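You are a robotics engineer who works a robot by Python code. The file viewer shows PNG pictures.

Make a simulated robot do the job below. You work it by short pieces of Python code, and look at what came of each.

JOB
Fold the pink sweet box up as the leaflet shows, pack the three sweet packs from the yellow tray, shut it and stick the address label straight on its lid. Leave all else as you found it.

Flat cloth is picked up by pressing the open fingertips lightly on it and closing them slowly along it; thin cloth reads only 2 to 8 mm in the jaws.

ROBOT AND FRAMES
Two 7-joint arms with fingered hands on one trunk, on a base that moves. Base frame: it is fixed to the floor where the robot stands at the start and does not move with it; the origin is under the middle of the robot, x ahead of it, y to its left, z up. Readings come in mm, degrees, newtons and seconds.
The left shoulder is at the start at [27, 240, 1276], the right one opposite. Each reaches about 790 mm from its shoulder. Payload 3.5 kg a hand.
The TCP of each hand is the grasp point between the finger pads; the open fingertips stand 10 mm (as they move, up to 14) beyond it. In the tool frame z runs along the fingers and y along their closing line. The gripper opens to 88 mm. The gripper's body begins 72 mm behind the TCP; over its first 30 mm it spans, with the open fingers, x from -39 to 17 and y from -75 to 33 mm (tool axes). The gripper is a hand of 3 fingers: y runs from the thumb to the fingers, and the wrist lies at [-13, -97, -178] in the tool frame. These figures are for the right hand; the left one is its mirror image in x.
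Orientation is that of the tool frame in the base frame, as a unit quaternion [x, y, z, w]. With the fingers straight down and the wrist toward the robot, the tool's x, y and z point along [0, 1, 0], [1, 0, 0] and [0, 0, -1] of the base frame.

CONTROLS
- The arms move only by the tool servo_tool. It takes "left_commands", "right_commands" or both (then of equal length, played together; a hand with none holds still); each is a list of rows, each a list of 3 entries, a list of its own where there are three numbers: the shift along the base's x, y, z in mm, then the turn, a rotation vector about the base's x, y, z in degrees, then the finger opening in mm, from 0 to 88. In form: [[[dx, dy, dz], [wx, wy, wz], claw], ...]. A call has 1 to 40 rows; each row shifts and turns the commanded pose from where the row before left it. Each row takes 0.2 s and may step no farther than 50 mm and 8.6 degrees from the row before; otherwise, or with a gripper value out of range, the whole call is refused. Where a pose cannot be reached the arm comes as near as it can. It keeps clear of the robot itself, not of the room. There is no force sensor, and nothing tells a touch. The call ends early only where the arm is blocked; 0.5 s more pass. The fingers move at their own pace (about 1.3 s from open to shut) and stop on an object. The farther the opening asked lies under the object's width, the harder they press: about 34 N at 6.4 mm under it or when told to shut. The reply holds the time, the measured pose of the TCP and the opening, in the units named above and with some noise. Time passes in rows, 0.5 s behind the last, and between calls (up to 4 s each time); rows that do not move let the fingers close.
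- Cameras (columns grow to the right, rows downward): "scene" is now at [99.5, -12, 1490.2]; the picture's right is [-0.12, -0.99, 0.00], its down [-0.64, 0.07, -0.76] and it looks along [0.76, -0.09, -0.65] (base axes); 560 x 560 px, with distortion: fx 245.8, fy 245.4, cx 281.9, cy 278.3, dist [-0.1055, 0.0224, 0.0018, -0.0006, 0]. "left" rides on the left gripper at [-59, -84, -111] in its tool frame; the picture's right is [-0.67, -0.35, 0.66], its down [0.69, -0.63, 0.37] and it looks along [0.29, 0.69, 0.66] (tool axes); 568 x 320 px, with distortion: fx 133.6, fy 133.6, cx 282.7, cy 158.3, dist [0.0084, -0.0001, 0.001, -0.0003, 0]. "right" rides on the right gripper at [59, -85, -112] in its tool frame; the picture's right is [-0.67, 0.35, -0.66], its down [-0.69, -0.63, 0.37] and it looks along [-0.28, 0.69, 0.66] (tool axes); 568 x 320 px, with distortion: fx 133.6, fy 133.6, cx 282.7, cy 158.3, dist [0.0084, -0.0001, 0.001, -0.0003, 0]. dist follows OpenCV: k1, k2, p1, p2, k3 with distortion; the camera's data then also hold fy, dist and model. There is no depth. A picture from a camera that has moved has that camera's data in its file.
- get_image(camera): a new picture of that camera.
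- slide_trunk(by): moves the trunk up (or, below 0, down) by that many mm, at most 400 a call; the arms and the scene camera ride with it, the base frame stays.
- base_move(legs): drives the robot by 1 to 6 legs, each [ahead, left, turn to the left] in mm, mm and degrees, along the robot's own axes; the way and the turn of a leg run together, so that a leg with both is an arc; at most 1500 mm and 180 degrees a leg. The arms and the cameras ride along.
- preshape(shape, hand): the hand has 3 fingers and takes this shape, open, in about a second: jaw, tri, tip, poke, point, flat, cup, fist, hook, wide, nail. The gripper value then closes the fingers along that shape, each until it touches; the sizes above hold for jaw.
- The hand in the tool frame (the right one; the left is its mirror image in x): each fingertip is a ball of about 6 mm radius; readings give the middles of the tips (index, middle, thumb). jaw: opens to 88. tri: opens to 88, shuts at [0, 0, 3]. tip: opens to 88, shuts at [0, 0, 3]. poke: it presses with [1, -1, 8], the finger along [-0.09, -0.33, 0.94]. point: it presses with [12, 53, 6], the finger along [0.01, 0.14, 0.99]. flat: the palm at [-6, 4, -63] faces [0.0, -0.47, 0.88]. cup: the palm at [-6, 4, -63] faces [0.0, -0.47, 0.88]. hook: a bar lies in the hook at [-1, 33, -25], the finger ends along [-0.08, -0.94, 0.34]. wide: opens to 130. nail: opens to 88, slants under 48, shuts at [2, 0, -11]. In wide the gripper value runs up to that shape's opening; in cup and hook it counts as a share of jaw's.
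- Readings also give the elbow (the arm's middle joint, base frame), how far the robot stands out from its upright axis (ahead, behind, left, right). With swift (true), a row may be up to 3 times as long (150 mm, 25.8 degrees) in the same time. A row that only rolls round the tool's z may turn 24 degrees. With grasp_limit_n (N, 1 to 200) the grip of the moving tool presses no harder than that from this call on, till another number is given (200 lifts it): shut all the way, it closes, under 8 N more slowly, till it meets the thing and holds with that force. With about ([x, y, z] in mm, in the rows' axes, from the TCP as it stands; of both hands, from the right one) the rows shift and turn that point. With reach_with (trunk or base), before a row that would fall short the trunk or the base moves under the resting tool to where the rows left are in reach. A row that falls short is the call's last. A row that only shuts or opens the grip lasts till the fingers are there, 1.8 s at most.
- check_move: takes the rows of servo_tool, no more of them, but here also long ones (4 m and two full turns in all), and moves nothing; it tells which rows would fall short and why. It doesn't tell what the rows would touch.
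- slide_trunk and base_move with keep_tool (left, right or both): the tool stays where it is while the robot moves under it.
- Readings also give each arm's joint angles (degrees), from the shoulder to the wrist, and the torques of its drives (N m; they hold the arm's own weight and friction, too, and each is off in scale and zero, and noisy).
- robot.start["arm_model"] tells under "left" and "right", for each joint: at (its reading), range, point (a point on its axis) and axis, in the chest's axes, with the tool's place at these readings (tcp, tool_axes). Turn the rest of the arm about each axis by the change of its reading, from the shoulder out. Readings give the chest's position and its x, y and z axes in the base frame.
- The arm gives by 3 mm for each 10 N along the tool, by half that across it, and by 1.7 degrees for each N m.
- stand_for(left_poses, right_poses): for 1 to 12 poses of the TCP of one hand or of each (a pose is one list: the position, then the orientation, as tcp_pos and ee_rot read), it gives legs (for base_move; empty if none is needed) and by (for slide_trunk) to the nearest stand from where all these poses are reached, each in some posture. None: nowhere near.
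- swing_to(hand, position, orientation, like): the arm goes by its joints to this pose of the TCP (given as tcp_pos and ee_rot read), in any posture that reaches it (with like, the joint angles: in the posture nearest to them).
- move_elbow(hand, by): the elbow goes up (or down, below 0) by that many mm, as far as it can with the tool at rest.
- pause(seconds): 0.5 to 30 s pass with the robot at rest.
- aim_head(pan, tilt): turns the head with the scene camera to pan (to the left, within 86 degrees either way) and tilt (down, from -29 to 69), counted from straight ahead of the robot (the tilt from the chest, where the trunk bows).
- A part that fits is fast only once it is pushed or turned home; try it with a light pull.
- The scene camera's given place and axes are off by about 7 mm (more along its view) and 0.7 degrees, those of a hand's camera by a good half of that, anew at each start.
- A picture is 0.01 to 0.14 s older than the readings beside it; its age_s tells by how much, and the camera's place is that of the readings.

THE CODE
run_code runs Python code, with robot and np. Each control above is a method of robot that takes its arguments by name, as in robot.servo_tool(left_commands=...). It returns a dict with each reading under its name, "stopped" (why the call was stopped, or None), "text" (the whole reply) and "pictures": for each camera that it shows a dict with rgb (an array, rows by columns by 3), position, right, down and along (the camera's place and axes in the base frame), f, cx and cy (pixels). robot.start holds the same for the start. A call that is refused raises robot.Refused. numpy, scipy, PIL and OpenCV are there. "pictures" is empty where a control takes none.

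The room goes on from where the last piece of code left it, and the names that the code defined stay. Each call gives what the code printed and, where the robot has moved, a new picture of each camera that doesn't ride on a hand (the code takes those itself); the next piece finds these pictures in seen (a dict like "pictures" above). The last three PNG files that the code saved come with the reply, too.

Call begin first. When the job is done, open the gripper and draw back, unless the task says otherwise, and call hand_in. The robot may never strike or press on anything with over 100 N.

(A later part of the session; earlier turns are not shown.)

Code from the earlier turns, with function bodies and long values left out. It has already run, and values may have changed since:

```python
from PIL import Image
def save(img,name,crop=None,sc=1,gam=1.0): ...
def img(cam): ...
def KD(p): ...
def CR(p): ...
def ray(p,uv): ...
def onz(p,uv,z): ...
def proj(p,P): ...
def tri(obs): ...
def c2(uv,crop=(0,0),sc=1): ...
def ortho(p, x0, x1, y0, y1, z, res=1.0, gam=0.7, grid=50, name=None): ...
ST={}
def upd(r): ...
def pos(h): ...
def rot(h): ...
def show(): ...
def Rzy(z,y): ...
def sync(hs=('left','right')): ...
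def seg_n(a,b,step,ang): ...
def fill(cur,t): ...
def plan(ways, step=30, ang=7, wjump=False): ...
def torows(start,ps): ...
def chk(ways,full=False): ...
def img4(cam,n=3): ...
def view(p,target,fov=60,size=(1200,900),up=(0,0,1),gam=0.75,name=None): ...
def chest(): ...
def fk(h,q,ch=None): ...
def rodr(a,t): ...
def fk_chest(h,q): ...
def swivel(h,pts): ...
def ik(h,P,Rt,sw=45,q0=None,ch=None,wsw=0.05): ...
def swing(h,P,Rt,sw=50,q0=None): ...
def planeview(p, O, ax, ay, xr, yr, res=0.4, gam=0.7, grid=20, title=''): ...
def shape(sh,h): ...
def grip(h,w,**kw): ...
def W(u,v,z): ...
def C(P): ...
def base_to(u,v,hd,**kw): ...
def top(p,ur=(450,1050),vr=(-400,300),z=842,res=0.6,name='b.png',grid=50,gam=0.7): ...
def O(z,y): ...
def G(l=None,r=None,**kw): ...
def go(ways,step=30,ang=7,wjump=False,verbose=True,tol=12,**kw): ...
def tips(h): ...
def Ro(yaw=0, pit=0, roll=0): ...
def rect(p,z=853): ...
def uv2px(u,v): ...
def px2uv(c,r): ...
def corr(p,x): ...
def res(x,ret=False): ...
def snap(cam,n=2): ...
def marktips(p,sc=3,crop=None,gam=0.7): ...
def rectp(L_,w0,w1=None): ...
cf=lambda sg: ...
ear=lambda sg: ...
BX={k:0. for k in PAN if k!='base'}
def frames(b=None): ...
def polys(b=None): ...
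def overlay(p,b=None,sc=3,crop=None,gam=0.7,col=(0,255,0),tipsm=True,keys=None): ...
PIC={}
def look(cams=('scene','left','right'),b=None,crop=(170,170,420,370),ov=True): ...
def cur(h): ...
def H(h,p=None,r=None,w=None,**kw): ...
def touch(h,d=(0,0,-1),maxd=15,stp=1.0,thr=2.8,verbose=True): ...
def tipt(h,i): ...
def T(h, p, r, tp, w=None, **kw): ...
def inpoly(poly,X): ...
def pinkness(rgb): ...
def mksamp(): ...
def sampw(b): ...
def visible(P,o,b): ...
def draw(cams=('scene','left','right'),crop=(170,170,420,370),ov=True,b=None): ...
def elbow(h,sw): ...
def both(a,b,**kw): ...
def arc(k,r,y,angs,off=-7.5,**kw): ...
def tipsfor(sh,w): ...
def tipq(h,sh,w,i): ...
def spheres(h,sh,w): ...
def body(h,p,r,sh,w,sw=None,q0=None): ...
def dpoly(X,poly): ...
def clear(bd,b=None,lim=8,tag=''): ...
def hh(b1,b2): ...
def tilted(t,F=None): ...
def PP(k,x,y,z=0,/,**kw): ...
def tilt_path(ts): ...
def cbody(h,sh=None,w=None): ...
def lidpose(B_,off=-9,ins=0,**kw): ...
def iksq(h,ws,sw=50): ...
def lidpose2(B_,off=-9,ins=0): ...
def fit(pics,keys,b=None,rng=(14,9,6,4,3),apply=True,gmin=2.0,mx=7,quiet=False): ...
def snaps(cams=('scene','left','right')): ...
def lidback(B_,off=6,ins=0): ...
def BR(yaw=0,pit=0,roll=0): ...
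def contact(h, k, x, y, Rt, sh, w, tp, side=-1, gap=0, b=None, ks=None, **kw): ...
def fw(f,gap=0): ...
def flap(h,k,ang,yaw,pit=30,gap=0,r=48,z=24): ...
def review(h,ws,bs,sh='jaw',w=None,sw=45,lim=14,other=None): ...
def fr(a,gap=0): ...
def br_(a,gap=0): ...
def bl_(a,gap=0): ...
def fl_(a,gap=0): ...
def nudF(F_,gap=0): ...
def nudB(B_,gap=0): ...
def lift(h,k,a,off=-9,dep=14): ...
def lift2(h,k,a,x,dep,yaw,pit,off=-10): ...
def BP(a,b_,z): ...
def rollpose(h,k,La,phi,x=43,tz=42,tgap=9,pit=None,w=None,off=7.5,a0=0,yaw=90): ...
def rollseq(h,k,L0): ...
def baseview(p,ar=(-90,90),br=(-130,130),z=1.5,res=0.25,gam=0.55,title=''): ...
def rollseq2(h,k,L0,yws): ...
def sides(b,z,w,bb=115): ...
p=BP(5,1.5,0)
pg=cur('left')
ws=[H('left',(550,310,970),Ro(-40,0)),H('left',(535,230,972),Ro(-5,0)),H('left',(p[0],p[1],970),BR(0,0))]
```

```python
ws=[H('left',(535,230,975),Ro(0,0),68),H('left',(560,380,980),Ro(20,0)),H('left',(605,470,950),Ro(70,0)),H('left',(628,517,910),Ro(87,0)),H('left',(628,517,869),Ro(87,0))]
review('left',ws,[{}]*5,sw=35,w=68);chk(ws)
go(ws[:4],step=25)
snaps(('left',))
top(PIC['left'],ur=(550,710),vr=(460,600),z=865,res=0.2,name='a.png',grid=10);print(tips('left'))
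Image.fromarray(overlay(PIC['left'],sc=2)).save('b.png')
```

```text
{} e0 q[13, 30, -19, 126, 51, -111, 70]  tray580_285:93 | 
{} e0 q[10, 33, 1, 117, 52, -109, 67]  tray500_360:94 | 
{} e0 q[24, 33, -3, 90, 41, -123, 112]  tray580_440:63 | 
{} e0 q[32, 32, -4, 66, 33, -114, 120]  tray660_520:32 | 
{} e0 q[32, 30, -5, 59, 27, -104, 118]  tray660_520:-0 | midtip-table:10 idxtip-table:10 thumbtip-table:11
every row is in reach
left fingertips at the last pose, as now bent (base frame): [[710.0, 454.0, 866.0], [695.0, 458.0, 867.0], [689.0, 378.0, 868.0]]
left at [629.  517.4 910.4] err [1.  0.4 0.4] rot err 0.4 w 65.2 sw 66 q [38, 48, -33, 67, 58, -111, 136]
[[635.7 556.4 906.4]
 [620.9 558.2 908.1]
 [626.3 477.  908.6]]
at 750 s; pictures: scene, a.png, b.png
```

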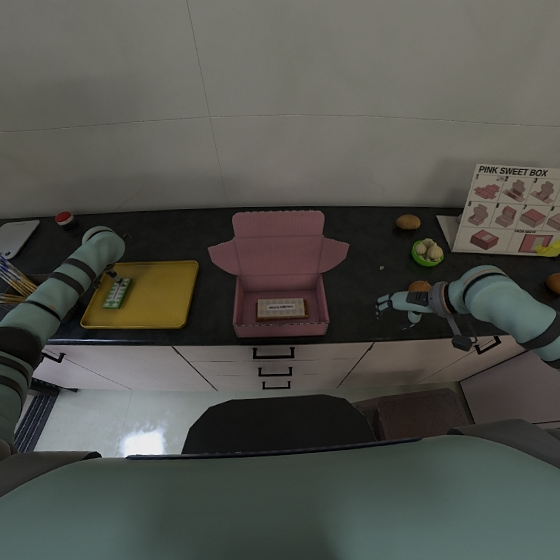

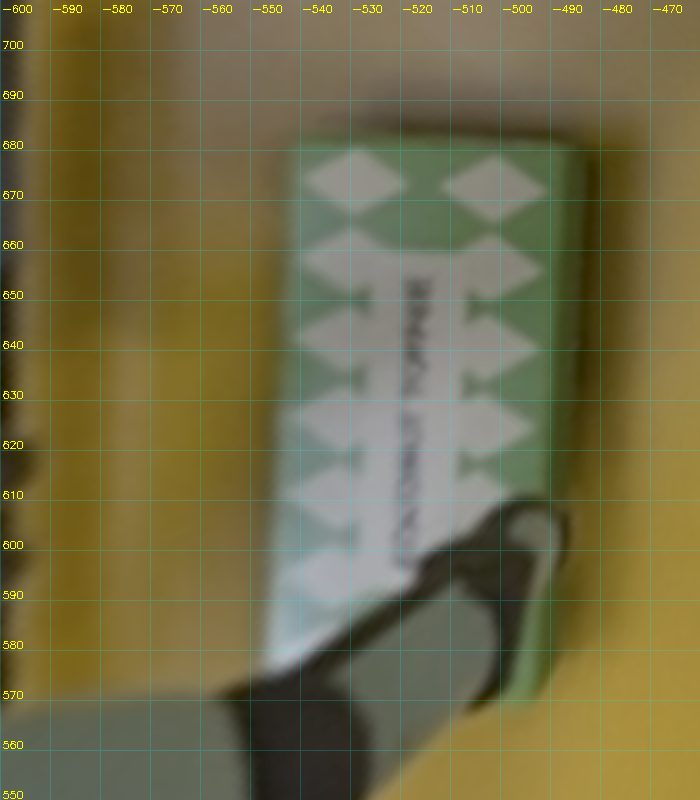

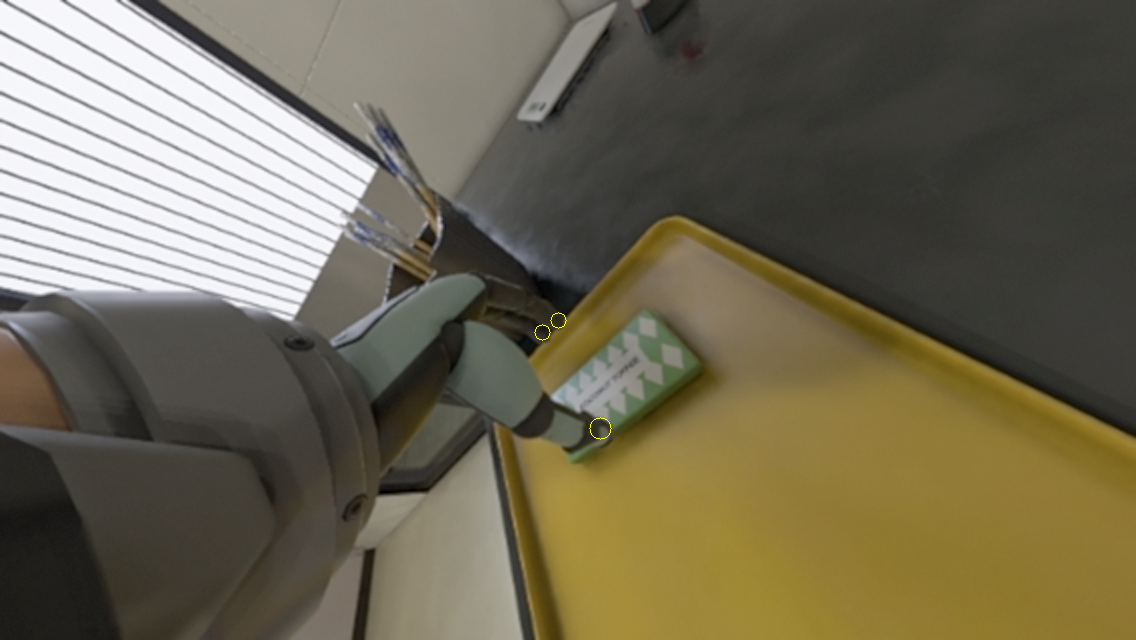

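```python
go(H('left',(627,518,869),Ro(87,0),70),step=10)
touch('left',maxd=14,stp=1.2,thr=4.0)
go(H('left',cur('left')+[0,0,1.5]))
grip('left',0,grasp_limit_n=12);upd(robot.pause(seconds=1.0))
print(ST['left_width'],tips('left').round(1).tolist())
pg=cur('left');print(pg)
go(H('left',pg+[0,0,25]),step=6)
print(ST['left_width'],tips('left').round(1).tolist())
snaps(('left','right'))
Image.fromarray(overlay(PIC['left'],sc=2)).save('b.png')
view(PIC['right'],W(620,480,880),fov=25,size=(1000,600),name='a.png');
```

```text
left at [626.5 517.3 871.2] err [-0.5 -0.7  2.2] rot err 0.2 w 68.2 sw 67 q [37, 45, -36, 60, 53, -102, 133]
left touch [(0.7, 864.3, 11.7), (0.9, 863.3, 12.2), (0.0, 861.2, 12.2), (1.8, 861.8, 12.2), (1.9, 860.7, 12.0), (3.2, 860.9, 11.7), (4.1, 860.6, 11.1)] 
 tips [[633.2, 555.4, 860.6], [618.7, 556.9, 862.4], [624.7, 474.9, 862.2]] cmd [627.  518.  860.6]
left at [626.6 515.8 864.7] err [-0.4 -2.2  2.6] rot err 0.4 w 68.1 sw 67 q [37, 44, -36, 59, 52, -101, 133]
48.9 [[633.4, 546.6, 862.0], [619.8, 548.3, 862.5], [625.2, 485.0, 861.6]]
[627.  518.  862.1]
left at [625.4 516.8 887.9] err [-1.6 -1.2  0.8] rot err 0.2 w 48.8 sw 68 q [37, 47, -36, 64, 56, -106, 135]
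48.8 [[632.2, 547.5, 884.9], [618.6, 549.2, 885.4], [624.0, 486.0, 884.5]]
at 760 s; pictures: scene, b.png, a.png
```

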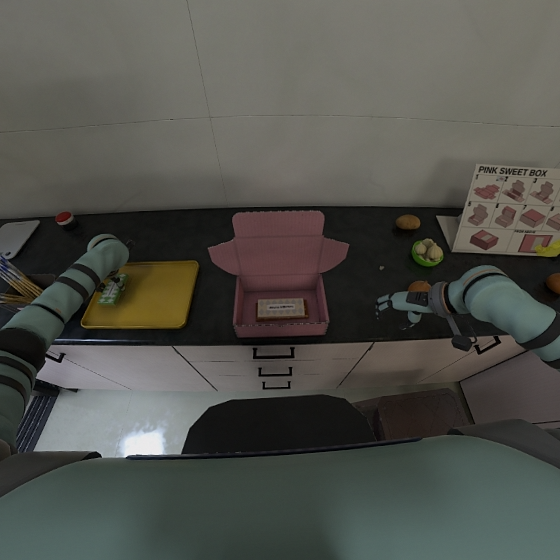

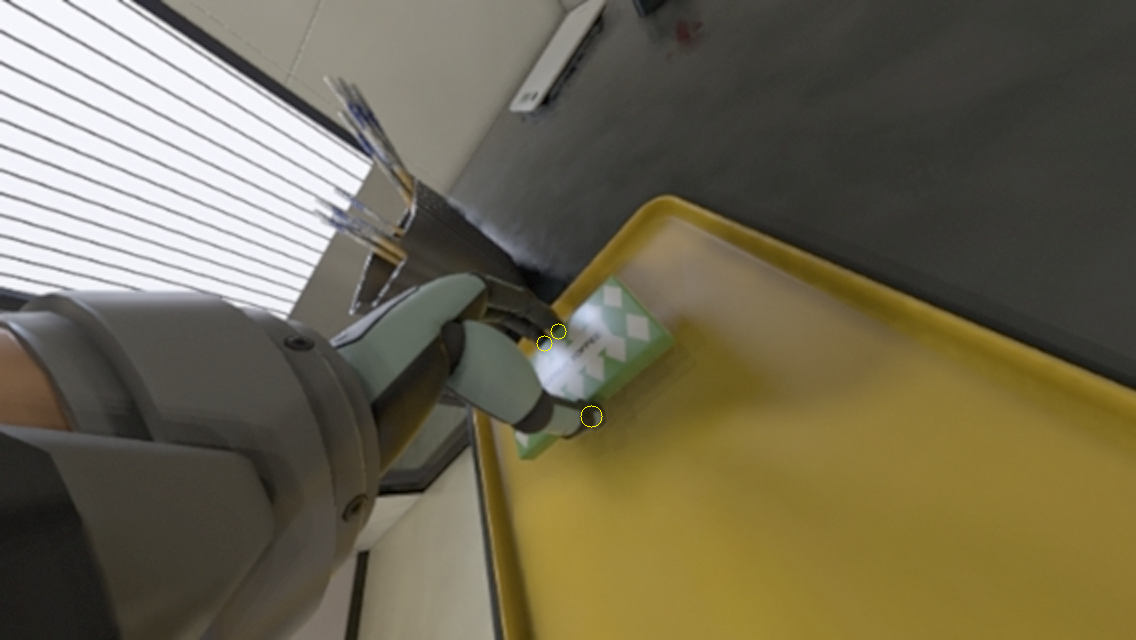

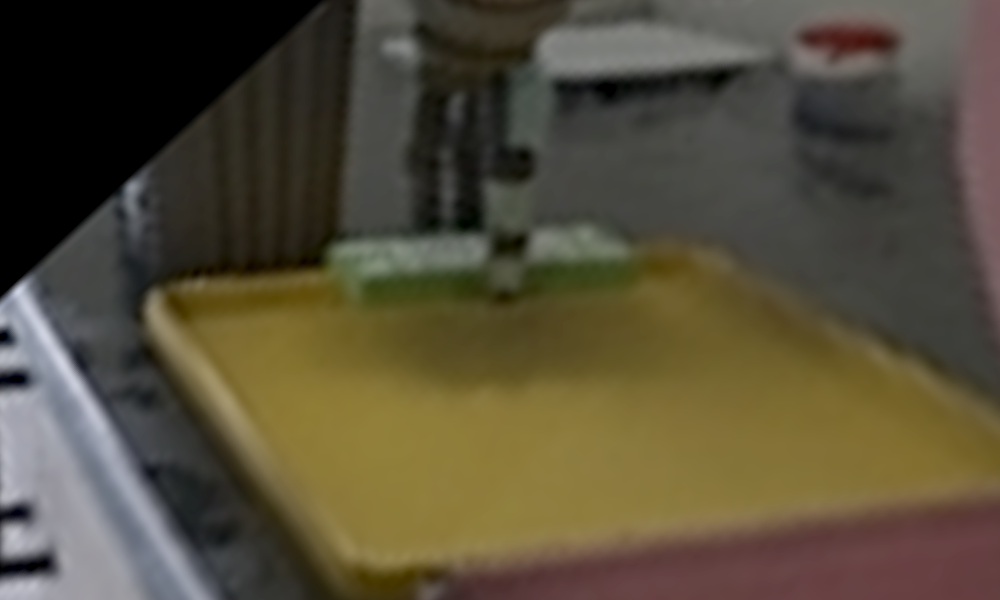

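```python
go(H('left',(620,470,945),Ro(85,0)),step=15)
ws=[H('left',(560,350,970),Ro(30,0)),H('left',(535,230,972),Ro(0,0)),H('left',(p[0],p[1],970),BR(0,0))]
go(ws,step=22,ang=5)
print(ST['left_width'])
go(H('left',(p[0],p[1],896),BR(0,0)),step=15)
touch('left',maxd=18,stp=1.2,thr=4.0)
go(H('left',cur('left')+[0,0,1.0],None,66),wjump=True,grasp_limit_n=200)
upd(robot.pause(seconds=0.8))
go(H('left',(p[0],p[1],968)),step=15)
go([H('left',(500,130,985),Ro(-20,0)),H('left',(460,290,990),Ro(-50,0),40)])
snaps();b=fit([PIC['scene'],PIC['left'],PIC['right']],['u','v','yaw','B','lid'],apply=True);draw(crop=(130,150,410,370),ov=False)
```

```text
left at [619.2 468.7 947.2] err [-0.8 -1.3  2.2] rot err 0.3 w 48.7 sw 62 q [36, 48, -30, 81, 66, -127, 147]
left at [550.3   4.4 971. ] err [-0.8 -2.1  1. ] rot err 0.3 w 48.5 sw 48 q [46, 15, -56, 105, 53, -121, 111]
48.5
left at [550.2   4.9 896. ] err [-0.9 -1.6  0. ] rot err 0.3 w 48.5 sw 52 q [43, 16, -64, 97, 41, -104, 108]
left touch [(1.2, 893.0, 10.6), (-0.1, 890.5, 10.6), (0.5, 889.9, 10.8), (0.1, 888.4, 10.6), (0.0, 887.1, 10.8), (0.8, 886.7, 11.2), (2.0, 886.7, 10.5), (2.8, 886.3, 10.1), (2.2, 884.5, 10.1), (3.1, 884.2, 8.4), (4.8, 884.7, 7.4)] 
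 tips [[581.5, -0.3, 885.4], [583.7, 13.3, 885.1], [521.0, 6.4, 884.7]] cmd [551.1   6.4 882.8]
left at [551.    4.  883.4] err [-0.2 -2.5 -0.4] rot err 0.3 w 52.5 sw 54 q [44, 16, -66, 95, 40, -102, 108]
left at [551.7   4.  968.1] err [ 0.6 -2.5  0.1] rot err 0.3 w 65.3 sw 48 q [45, 15, -57, 105, 52, -121, 111]
left at [457.2 288.2 989.4] err [-2.8 -1.8 -0.6] rot err 0.6 w 39.4 sw 102 q [23, 89, -45, 130, 85, -40, 8]
fit {'u': 546.7, 'v': 5.5, 'yaw': -0.2, 'B': 86.2, 'lid': 2.4} med res 0.81 n 1251
at 781 s; pictures: scene, a.png, b.png, c.png
```

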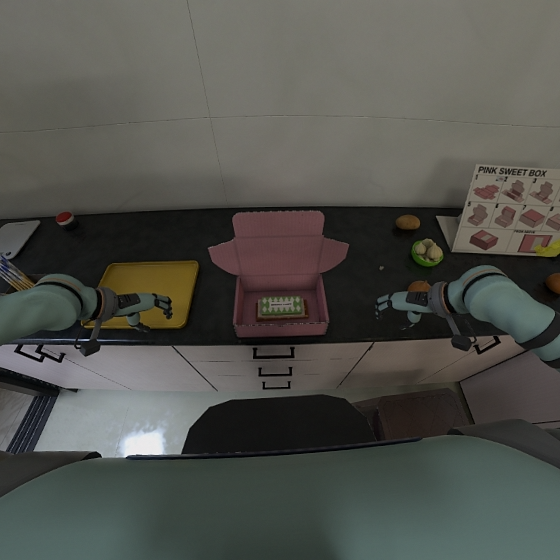

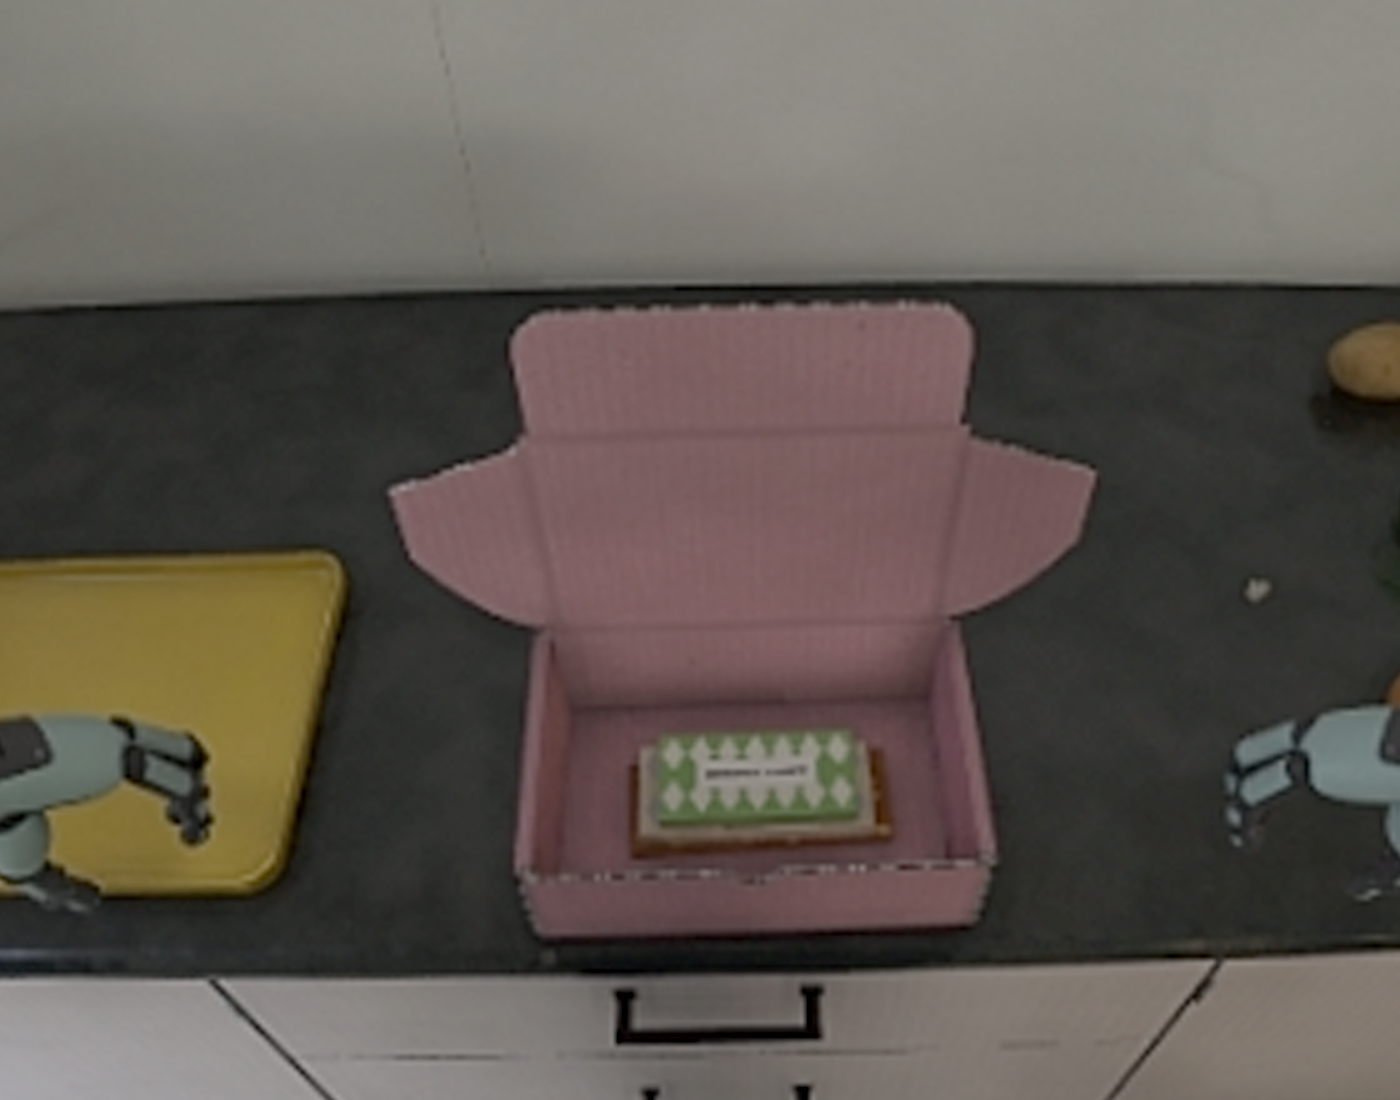

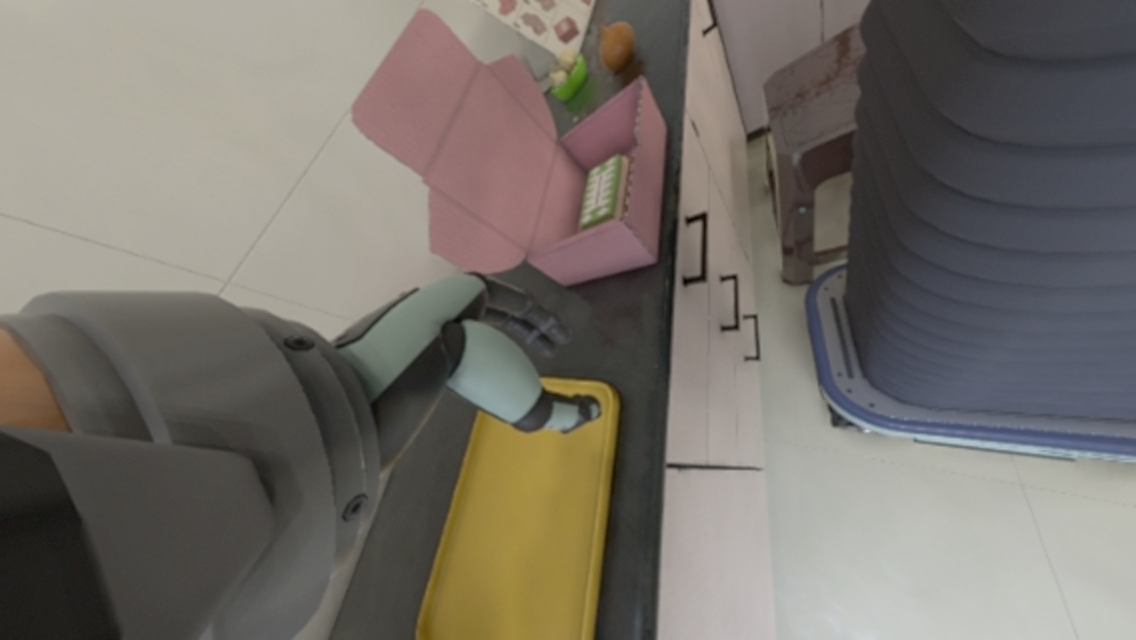

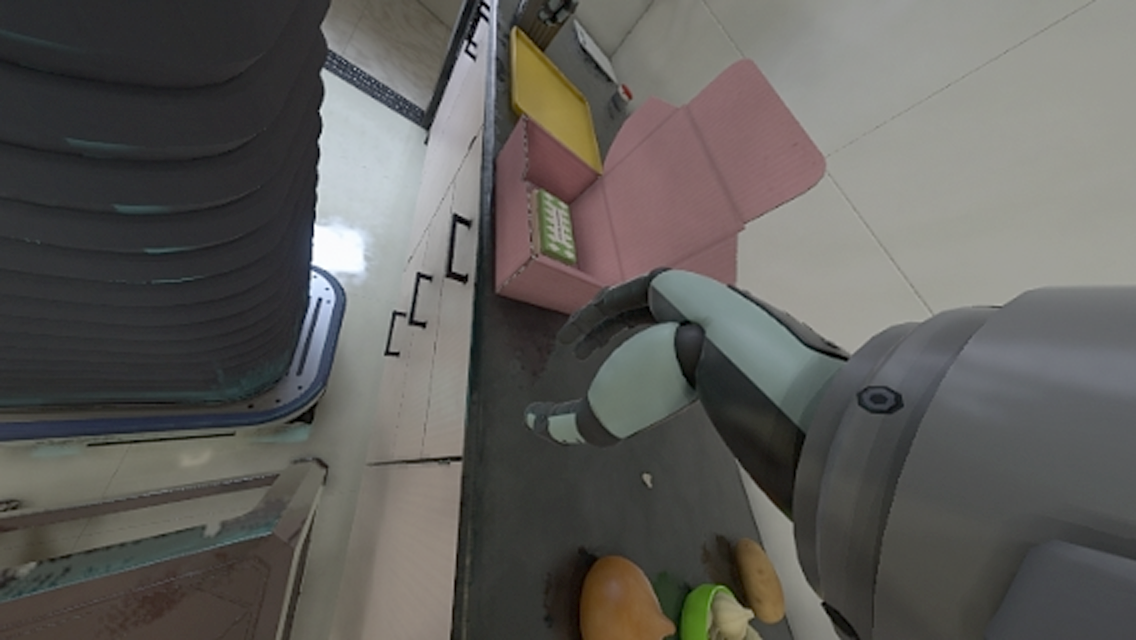

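```python
b=fit([PIC['scene'],PIC['left'],PIC['right']],['u','v','yaw','lid','T','EL','ER'],b={**BX,'B':89.5,'lid':-1},apply=True)
def tuckpose(h,lid,Tt,pit,x=56,y=0,w=0,up=0,yaw=0):
    return H(h,PP('T',x+up,y,0,lid=lid,T=Tt),BR(yaw,pit),w),dict(lid=lid,T=Tt)
l0=BX['lid']
tq=[tuckpose('right',l0,BX['T'],18,w=36,up=45),tuckpose('right',l0,BX['T'],18,w=36)]
tq+=[tuckpose('right',l,t,pt) for l,t,pt in[(4,4,24),(7,12,32),(7,22,40),(6,34,47),(5,46,55),(4,58,63),(4,70,70),(4,82,78),(4,95,86)]]
for s in tq: print(s[1],C(s[0]['right'][0]))
pre=H('right',(540,-100,1130),Ro(20,18),36);pre2=H('right',C(tq[0][0]['right'][0])+[-60,-20,5],tq[0][0]['right'][1])
review('right',[pre,pre2]+[s[0] for s in tq],[{},{}]+[s[1] for s in tq],sw=50,other=cbody('left'),lim=10)
chk([pre,pre2]+[s[0] for s in tq])
```

```text
fit {'u': 546.7, 'v': 5.4, 'yaw': -0.5, 'lid': -1.4, 'T': -8.5, 'EL': 0.5, 'ER': -3.6} med res 0.78 n 1244
{'lid': -1.4299314325949268, 'T': -8.508398788587655} [ 645.5    4.5 1172.8]
{'lid': -1.4299314325949268, 'T': -8.508398788587655} [ 637.4    4.6 1128.6]
{'lid': 4, 'T': 4} [ 606.4    4.9 1128.9]
{'lid': 7, 'T': 12} [ 588.5    5.1 1125.8]
{'lid': 7, 'T': 22} [ 579.5    5.1 1121.9]
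{'lid': 6, 'T': 34} [ 573.1    5.2 1116.2]
{'lid': 5, 'T': 46} [ 568.     5.3 1108.8]
{'lid': 4, 'T': 58} [ 564.5    5.3 1100.1]
{'lid': 4, 'T': 70} [ 560.     5.3 1089.2]
{'lid': 4, 'T': 82} [ 557.9    5.3 1077.7]
{'lid': 4, 'T': 95} [ 558.3    5.3 1065.1]
{} e0 q[35, 41, -26, 140, 64, -111, 80] idxtip-idx 355 onion:236 | 
{} e0 q[58, 21, -39, 122, 75, -153, 124] cam-palm 267 onion:252 | 
{'lid': -1, 'T': -9} e0 q[62, 19, -39, 107, 58, -131, 105] cam-palm 255 onion:265 | 
{'lid': -1, 'T': -9} e0 q[56, 20, -43, 109, 51, -125, 104] cam-palm 224 onion:247 | 
{'lid': 4, 'T': 4} e0 q[53, 20, -47, 118, 46, -130, 109] cam-palm 212 onion:238 | idxtip-T:-2 midtip-T:-2 thumbtip-T:-1 idx-T:2 mid-T:9
{'lid': 7, 'T': 12} e0 q[49, 20, -52, 123, 33, -129, 109] cam-palm 200 onion:230 | idxtip-T:-3 midtip-T:-3 thumbtip-T:-1 idx-T:3
{'lid': 7, 'T': 22} e0 q[45, 21, -57, 124, 18, -124, 108] cam-palm 190 onion:225 | idxtip-T:-3 midtip-T:-3 thumbtip-T:-1 idx-T:4
{'lid': 6, 'T': 34} e0 q[42, 22, -61, 124, 5, -118, 108] cam-palm 182 onion:223 | idxtip-T:-3 midtip-T:-3 thumbtip-T:-0 idx-T:5 thumb-T:10
{'lid': 5, 'T': 46} e0 q[40, 22, -66, 122, -10, -113, 109] cam-palm 175 onion:222 | idxtip-T:-3 midtip-T:-3 thumbtip-T:-0 idx-T:6 thumb-T:9
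{'lid': 4, 'T': 58} e0 q[37, 23, -70, 119, -24, -108, 112] cam-idx 170 onion:224 | idxtip-T:-3 midtip-T:-3 thumbtip-T:-0 idx-T:7 thumb-T:8
{'lid': 4, 'T': 70} e0 q[35, 23, -73, 114, -36, -105, 117] cam-idx 167 onion:227 | midtip-T:-3 idxtip-T:-3 thumbtip-T:0 thumb-T:7 idx-T:8
{'lid': 4, 'T': 82} e0 q[33, 22, -75, 107, -47, -104, 123] cam-idx 165 tray500_285:220 | midtip-T:-3 idxtip-T:-3 thumbtip-T:0 thumb-T:5 idx-T:9
{'lid': 4, 'T': 95} e0 q[31, 20, -75, 98, -58, -104, 131] cam-idx 166 tray500_285:199 | midtip-T:-4 idxtip-T:-4 thumbtip-T:0 thumb-T:4
every row is in reach
right fingertips at the last pose, as now bent (base frame): [[558.0, -74.0, 1090.0], [555.0, -88.0, 1091.0], [553.0, -78.0, 1038.0]]
at 781 s; pictures: scene
```

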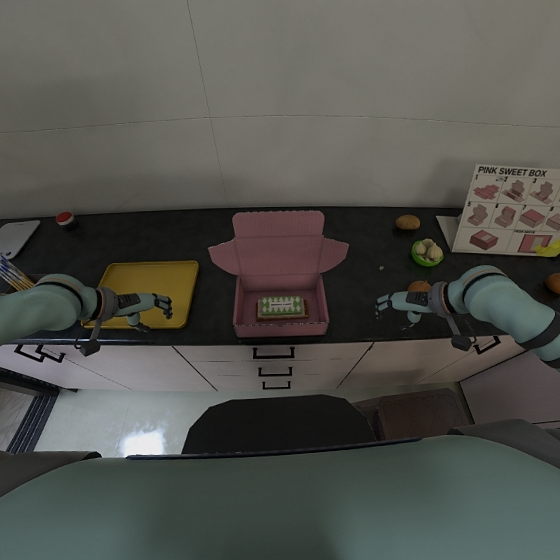

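```python
BX.update(T=-3,EL=0,ER=0)
tq[0]=tuckpose('right',l0,-3,18,w=40,up=45);tq[1]=tuckpose('right',l0,-3,14,w=40)
go([pre,H('right',C(tq[0][0]['right'][0])+[-45,-30,0],Ro(5,22)),tq[0][0]])
snaps();b=fit([PIC['scene'],PIC['left'],PIC['right']],['lid','T','EL','ER'],apply=False);draw(crop=(130,150,410,370),b=b)
print(tips('right'))
```

```text
right at [ 635.2    6.8 1173.1] err [-0.7  2.1 -1. ] rot err 0.5 w 39.2 sw 50 q [62, 19, -40, 110, 61, -136, 109]
fit {'lid': -3.2, 'T': 4.7, 'EL': 1.9, 'ER': -1.1} med res 0.77 n 1079
[[ 661.2   11.6 1178.2]
 [ 661.    -2.8 1178.1]
 [ 611.     6.7 1161.8]]
at 785 s; pictures: scene, a.png, b.png, c.png
```

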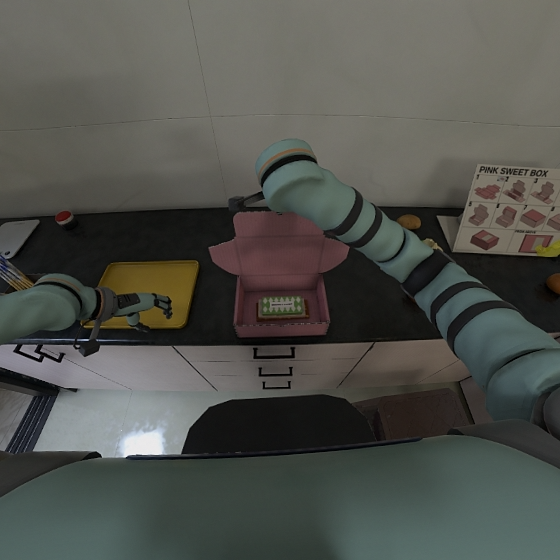

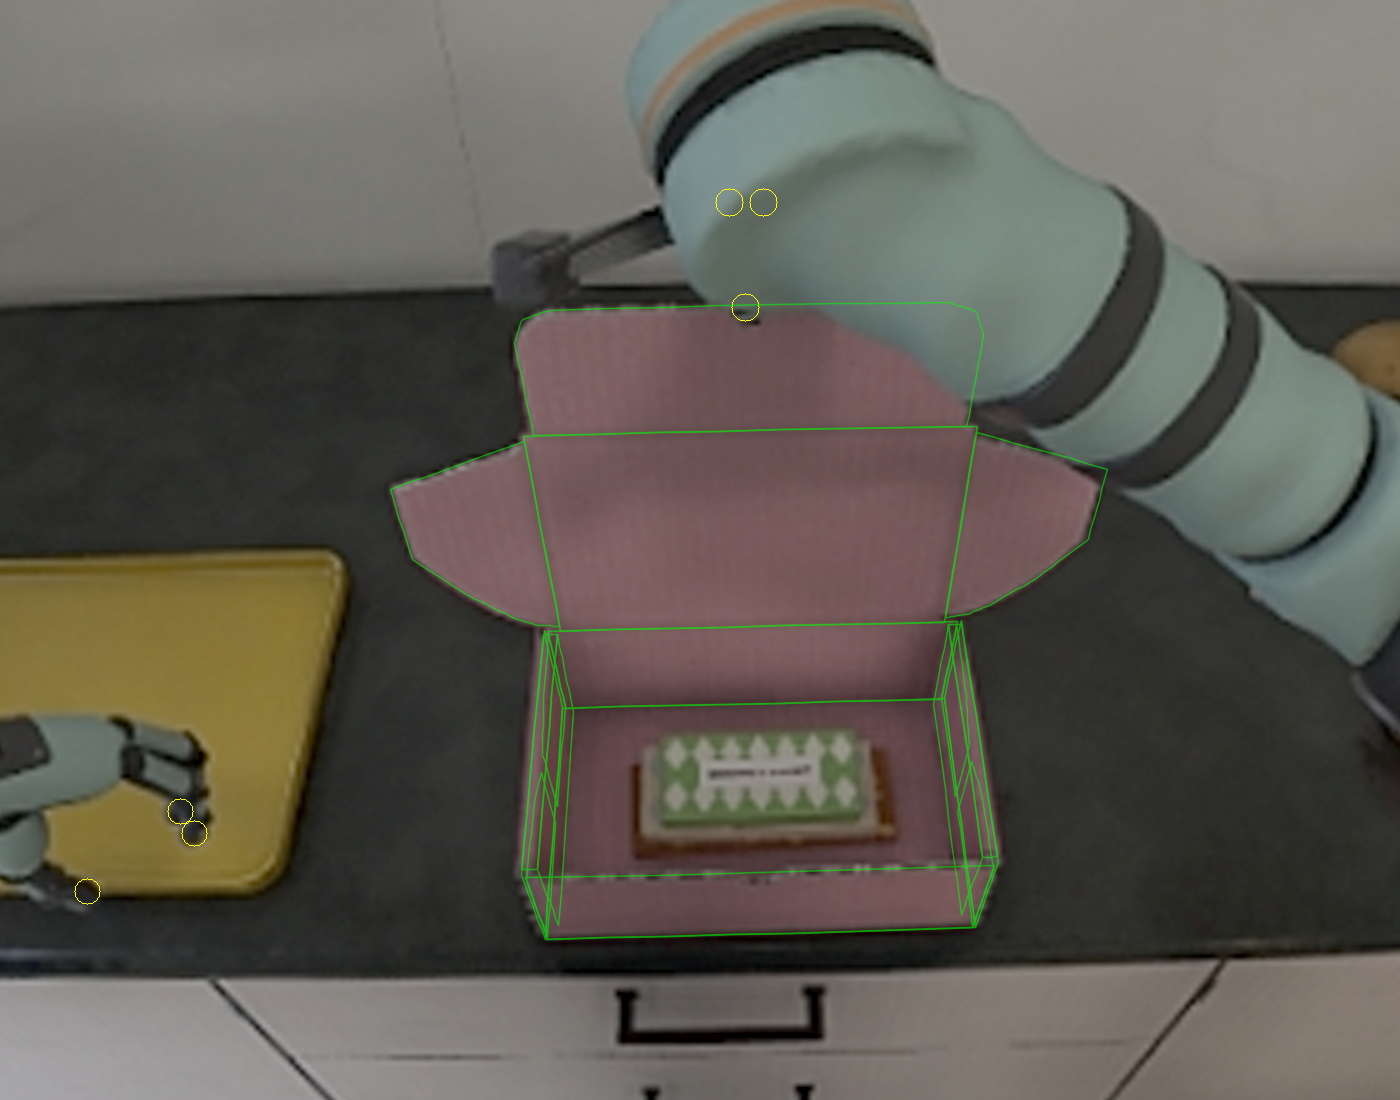

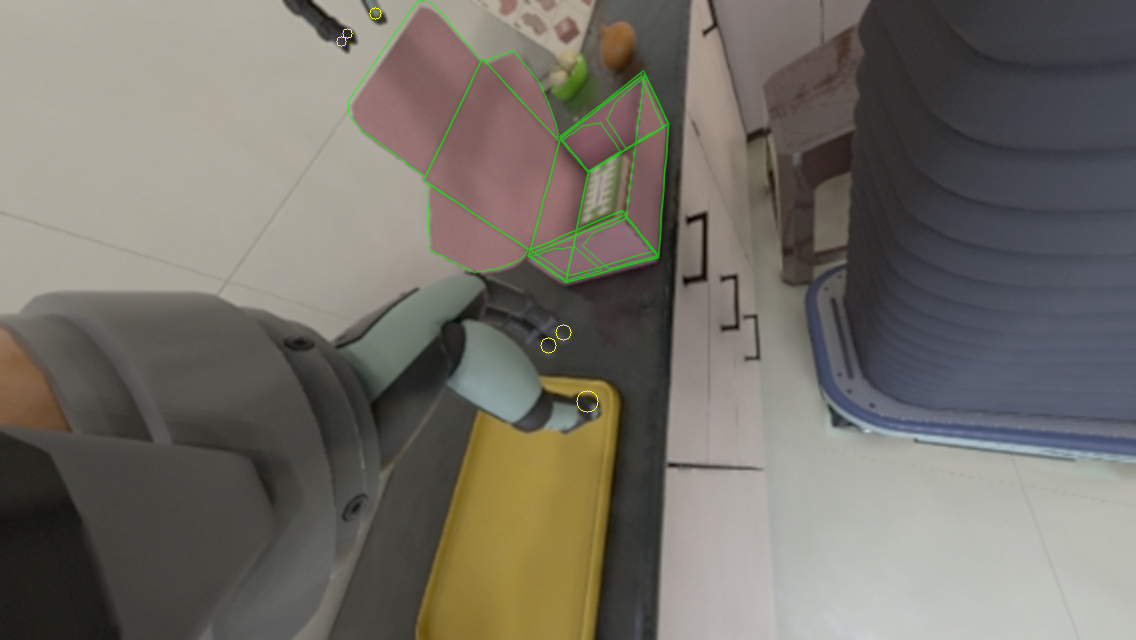

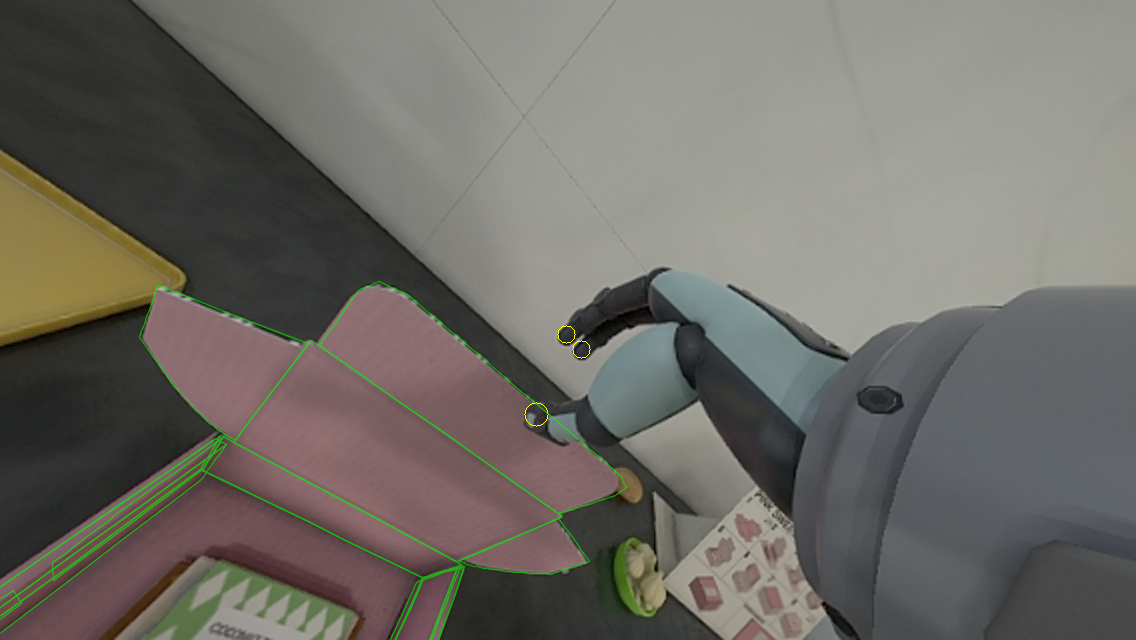

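```python
BX.update(lid=-2.2,T=0.5)
go(tuckpose('right',BX['lid'],BX['T'],12,w=40,x=56)[0],step=12)
grip('right',0,grasp_limit_n=10);upd(robot.pause(seconds=0.8))
print(ST['right_width'],tips('right').round(1).tolist())
go([s[0] for s in tq[2:7]],step=8,ang=4)
print(ST['right_width'],tips('right').round(1).tolist())
snaps();b=fit([PIC['scene'],PIC['left'],PIC['right']],['u','lid','T'],b={**BX,**tq[6][1]},apply=False);draw(crop=(130,150,410,370),b=b)
```

```text
right at [ 629.9    5.7 1129. ] err [-1.4  1.  -0.4] rot err 0.3 w 39.2 sw 49 q [58, 19, -41, 108, 62, -133, 108]
0.0 [[635.0, 8.1, 1126.7], [635.4, -4.8, 1125.3], [624.4, 4.2, 1124.5]]
right at [ 562.8    4.4 1114.1] err [-5.2 -0.8  5.3] rot err 0.4 w 1.4 sw 65 q [52, 26, -76, 124, 6, -129, 127]
1.4 [[568.5, 9.4, 1117.8], [568.0, -5.9, 1117.5], [561.4, 4.1, 1108.6]]
fit {'u': 546.9, 'lid': 14.3, 'T': 17.9} med res 0.89 n 880
at 793 s; pictures: scene, a.png, b.png, c.png
```

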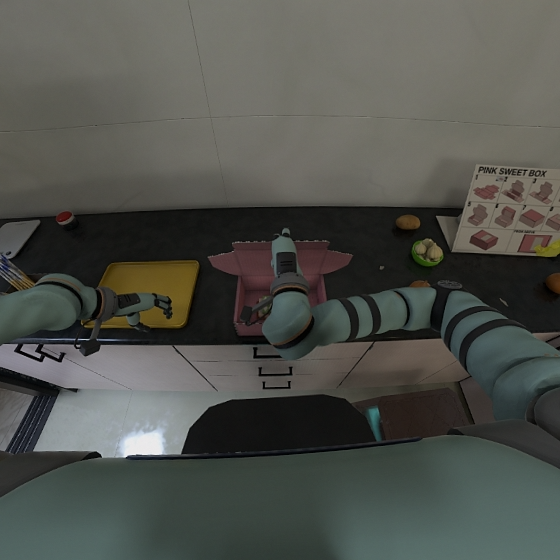

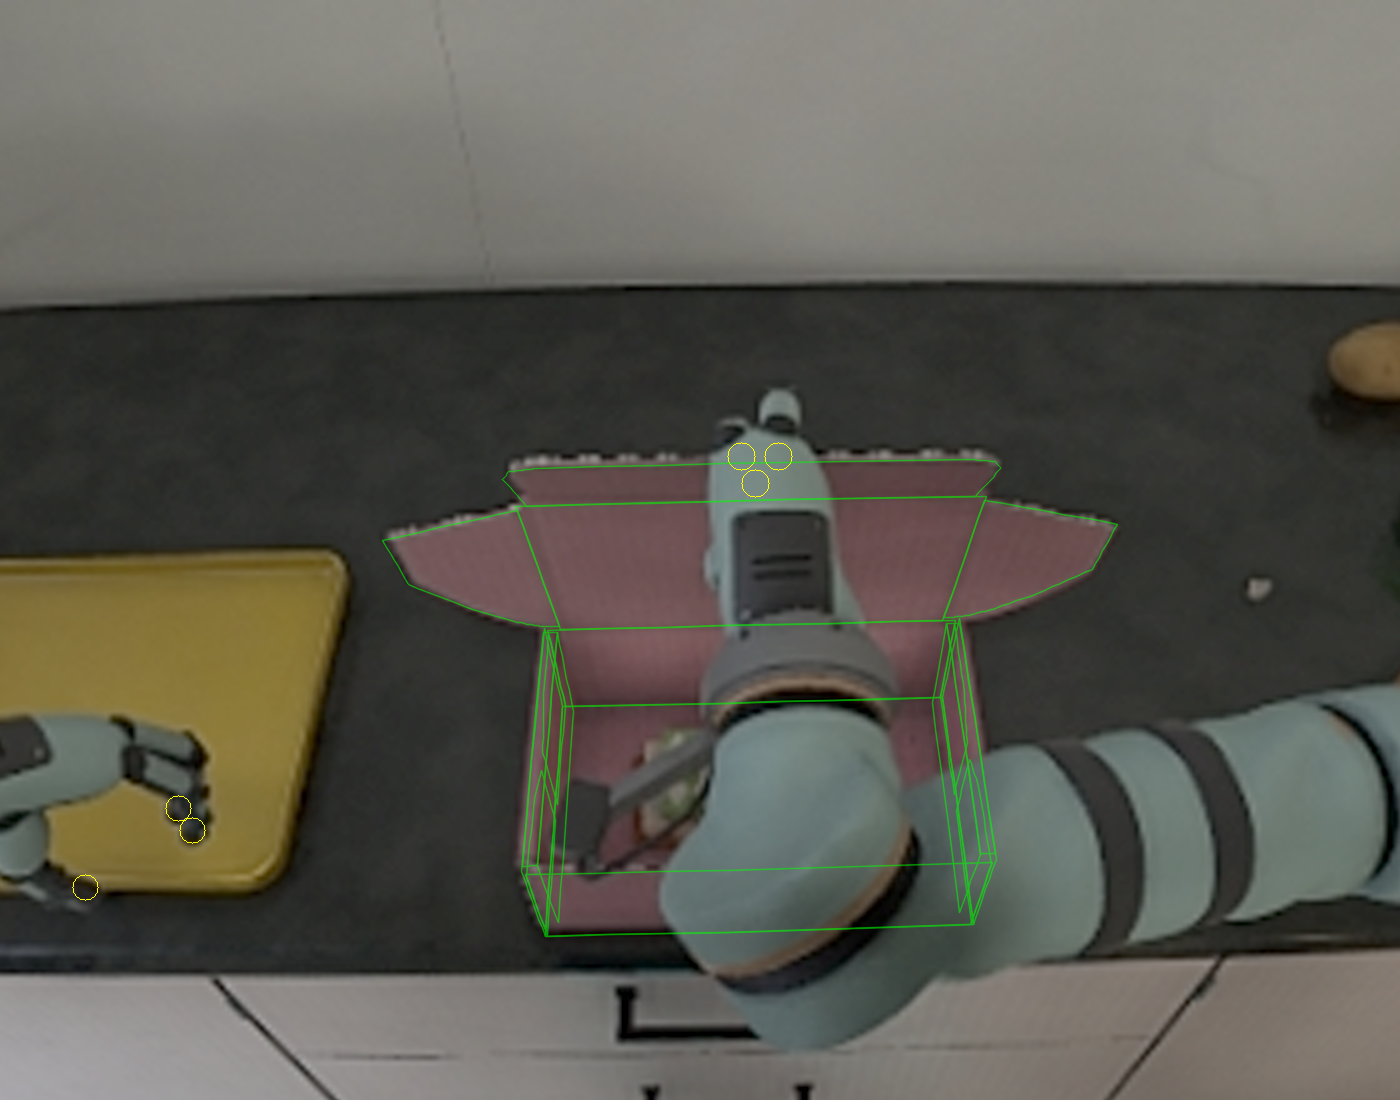

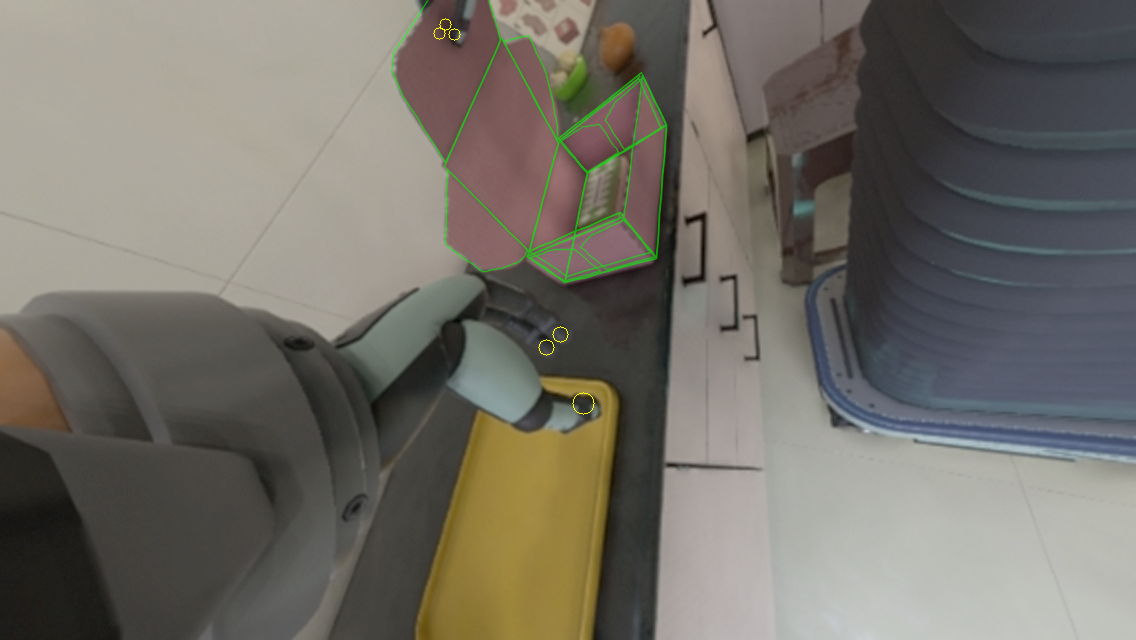

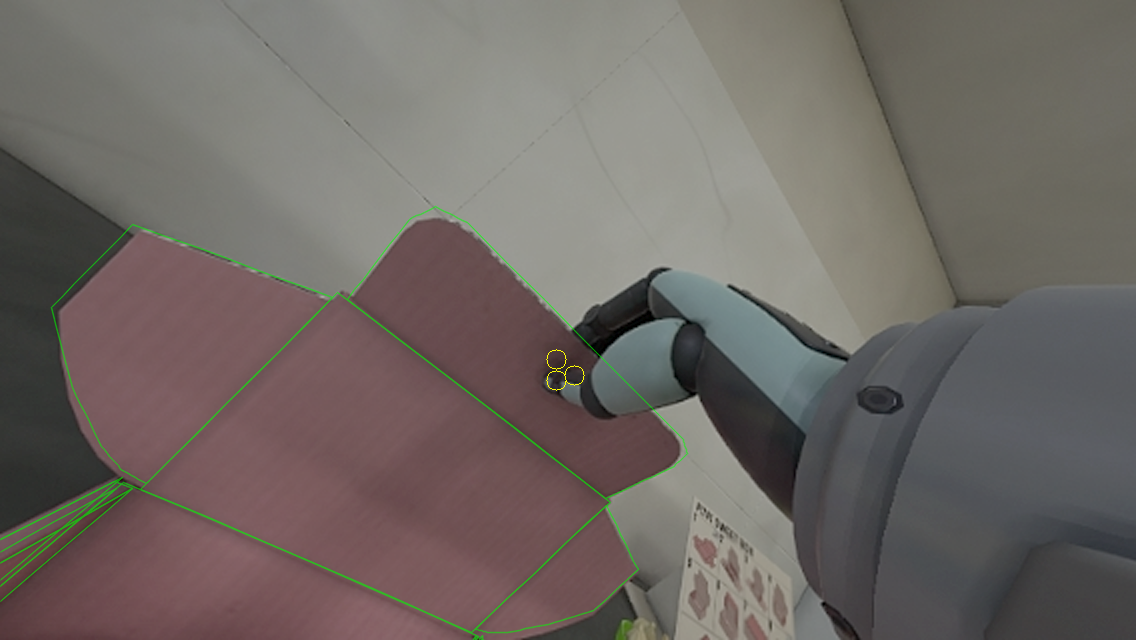

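```python
tq2=[tuckpose('right',l,t,pt,x=51) for l,t,pt in[(7,46,57),(5,58,64),(4,70,71)]]
print(cur('right'),[C(s[0]['right'][0]) for s in tq2])
grip('right',0,grasp_limit_n=22)
for s in tq2:
    go(s[0],step=5,ang=3);print(ST['right_joint torques'])
snaps();b=fit([PIC['scene'],PIC['left'],PIC['right']],['u','lid','T'],b={**BX,'lid':6,'T':64},apply=False);draw(crop=(130,150,410,370),b=b)
```

```text
[ 568.     5.3 1108.8] [array([ 565.8,    5.3, 1103.7]), array([ 566. ,    5.3, 1096.7]), array([ 564.8,    5.3, 1087.8])]
right at [ 559.6    4.9 1109.3] err [-6.2 -0.4  5.6] rot err 0.7 w 0.5 sw 66 q [51, 27, -78, 123, 3, -129, 129]
[5.31, 2.75, 1.73, -0.23, 1.69, 0.62, -0.14]
right at [ 561.7    4.5 1099.7] err [-4.3 -0.8  3. ] rot err 0.6 w 0.0 sw 69 q [52, 27, -84, 119, -5, -130, 134]
[7.21, 0.95, 2.69, 0.54, 1.16, 0.67, 0.01]
right at [ 561.4    5.7 1090. ] err [-3.4  0.5  2.2] rot err 0.4 w 0.0 sw 71 q [51, 26, -88, 114, -13, -130, 138]
[8.67, 0.86, 2.65, 1.11, 0.86, 0.74, 0.02]
fit {'u': 548.9, 'lid': 5.7, 'T': 65.0} med res 0.92 n 887
at 796 s; pictures: scene, a.png, b.png, c.png
```

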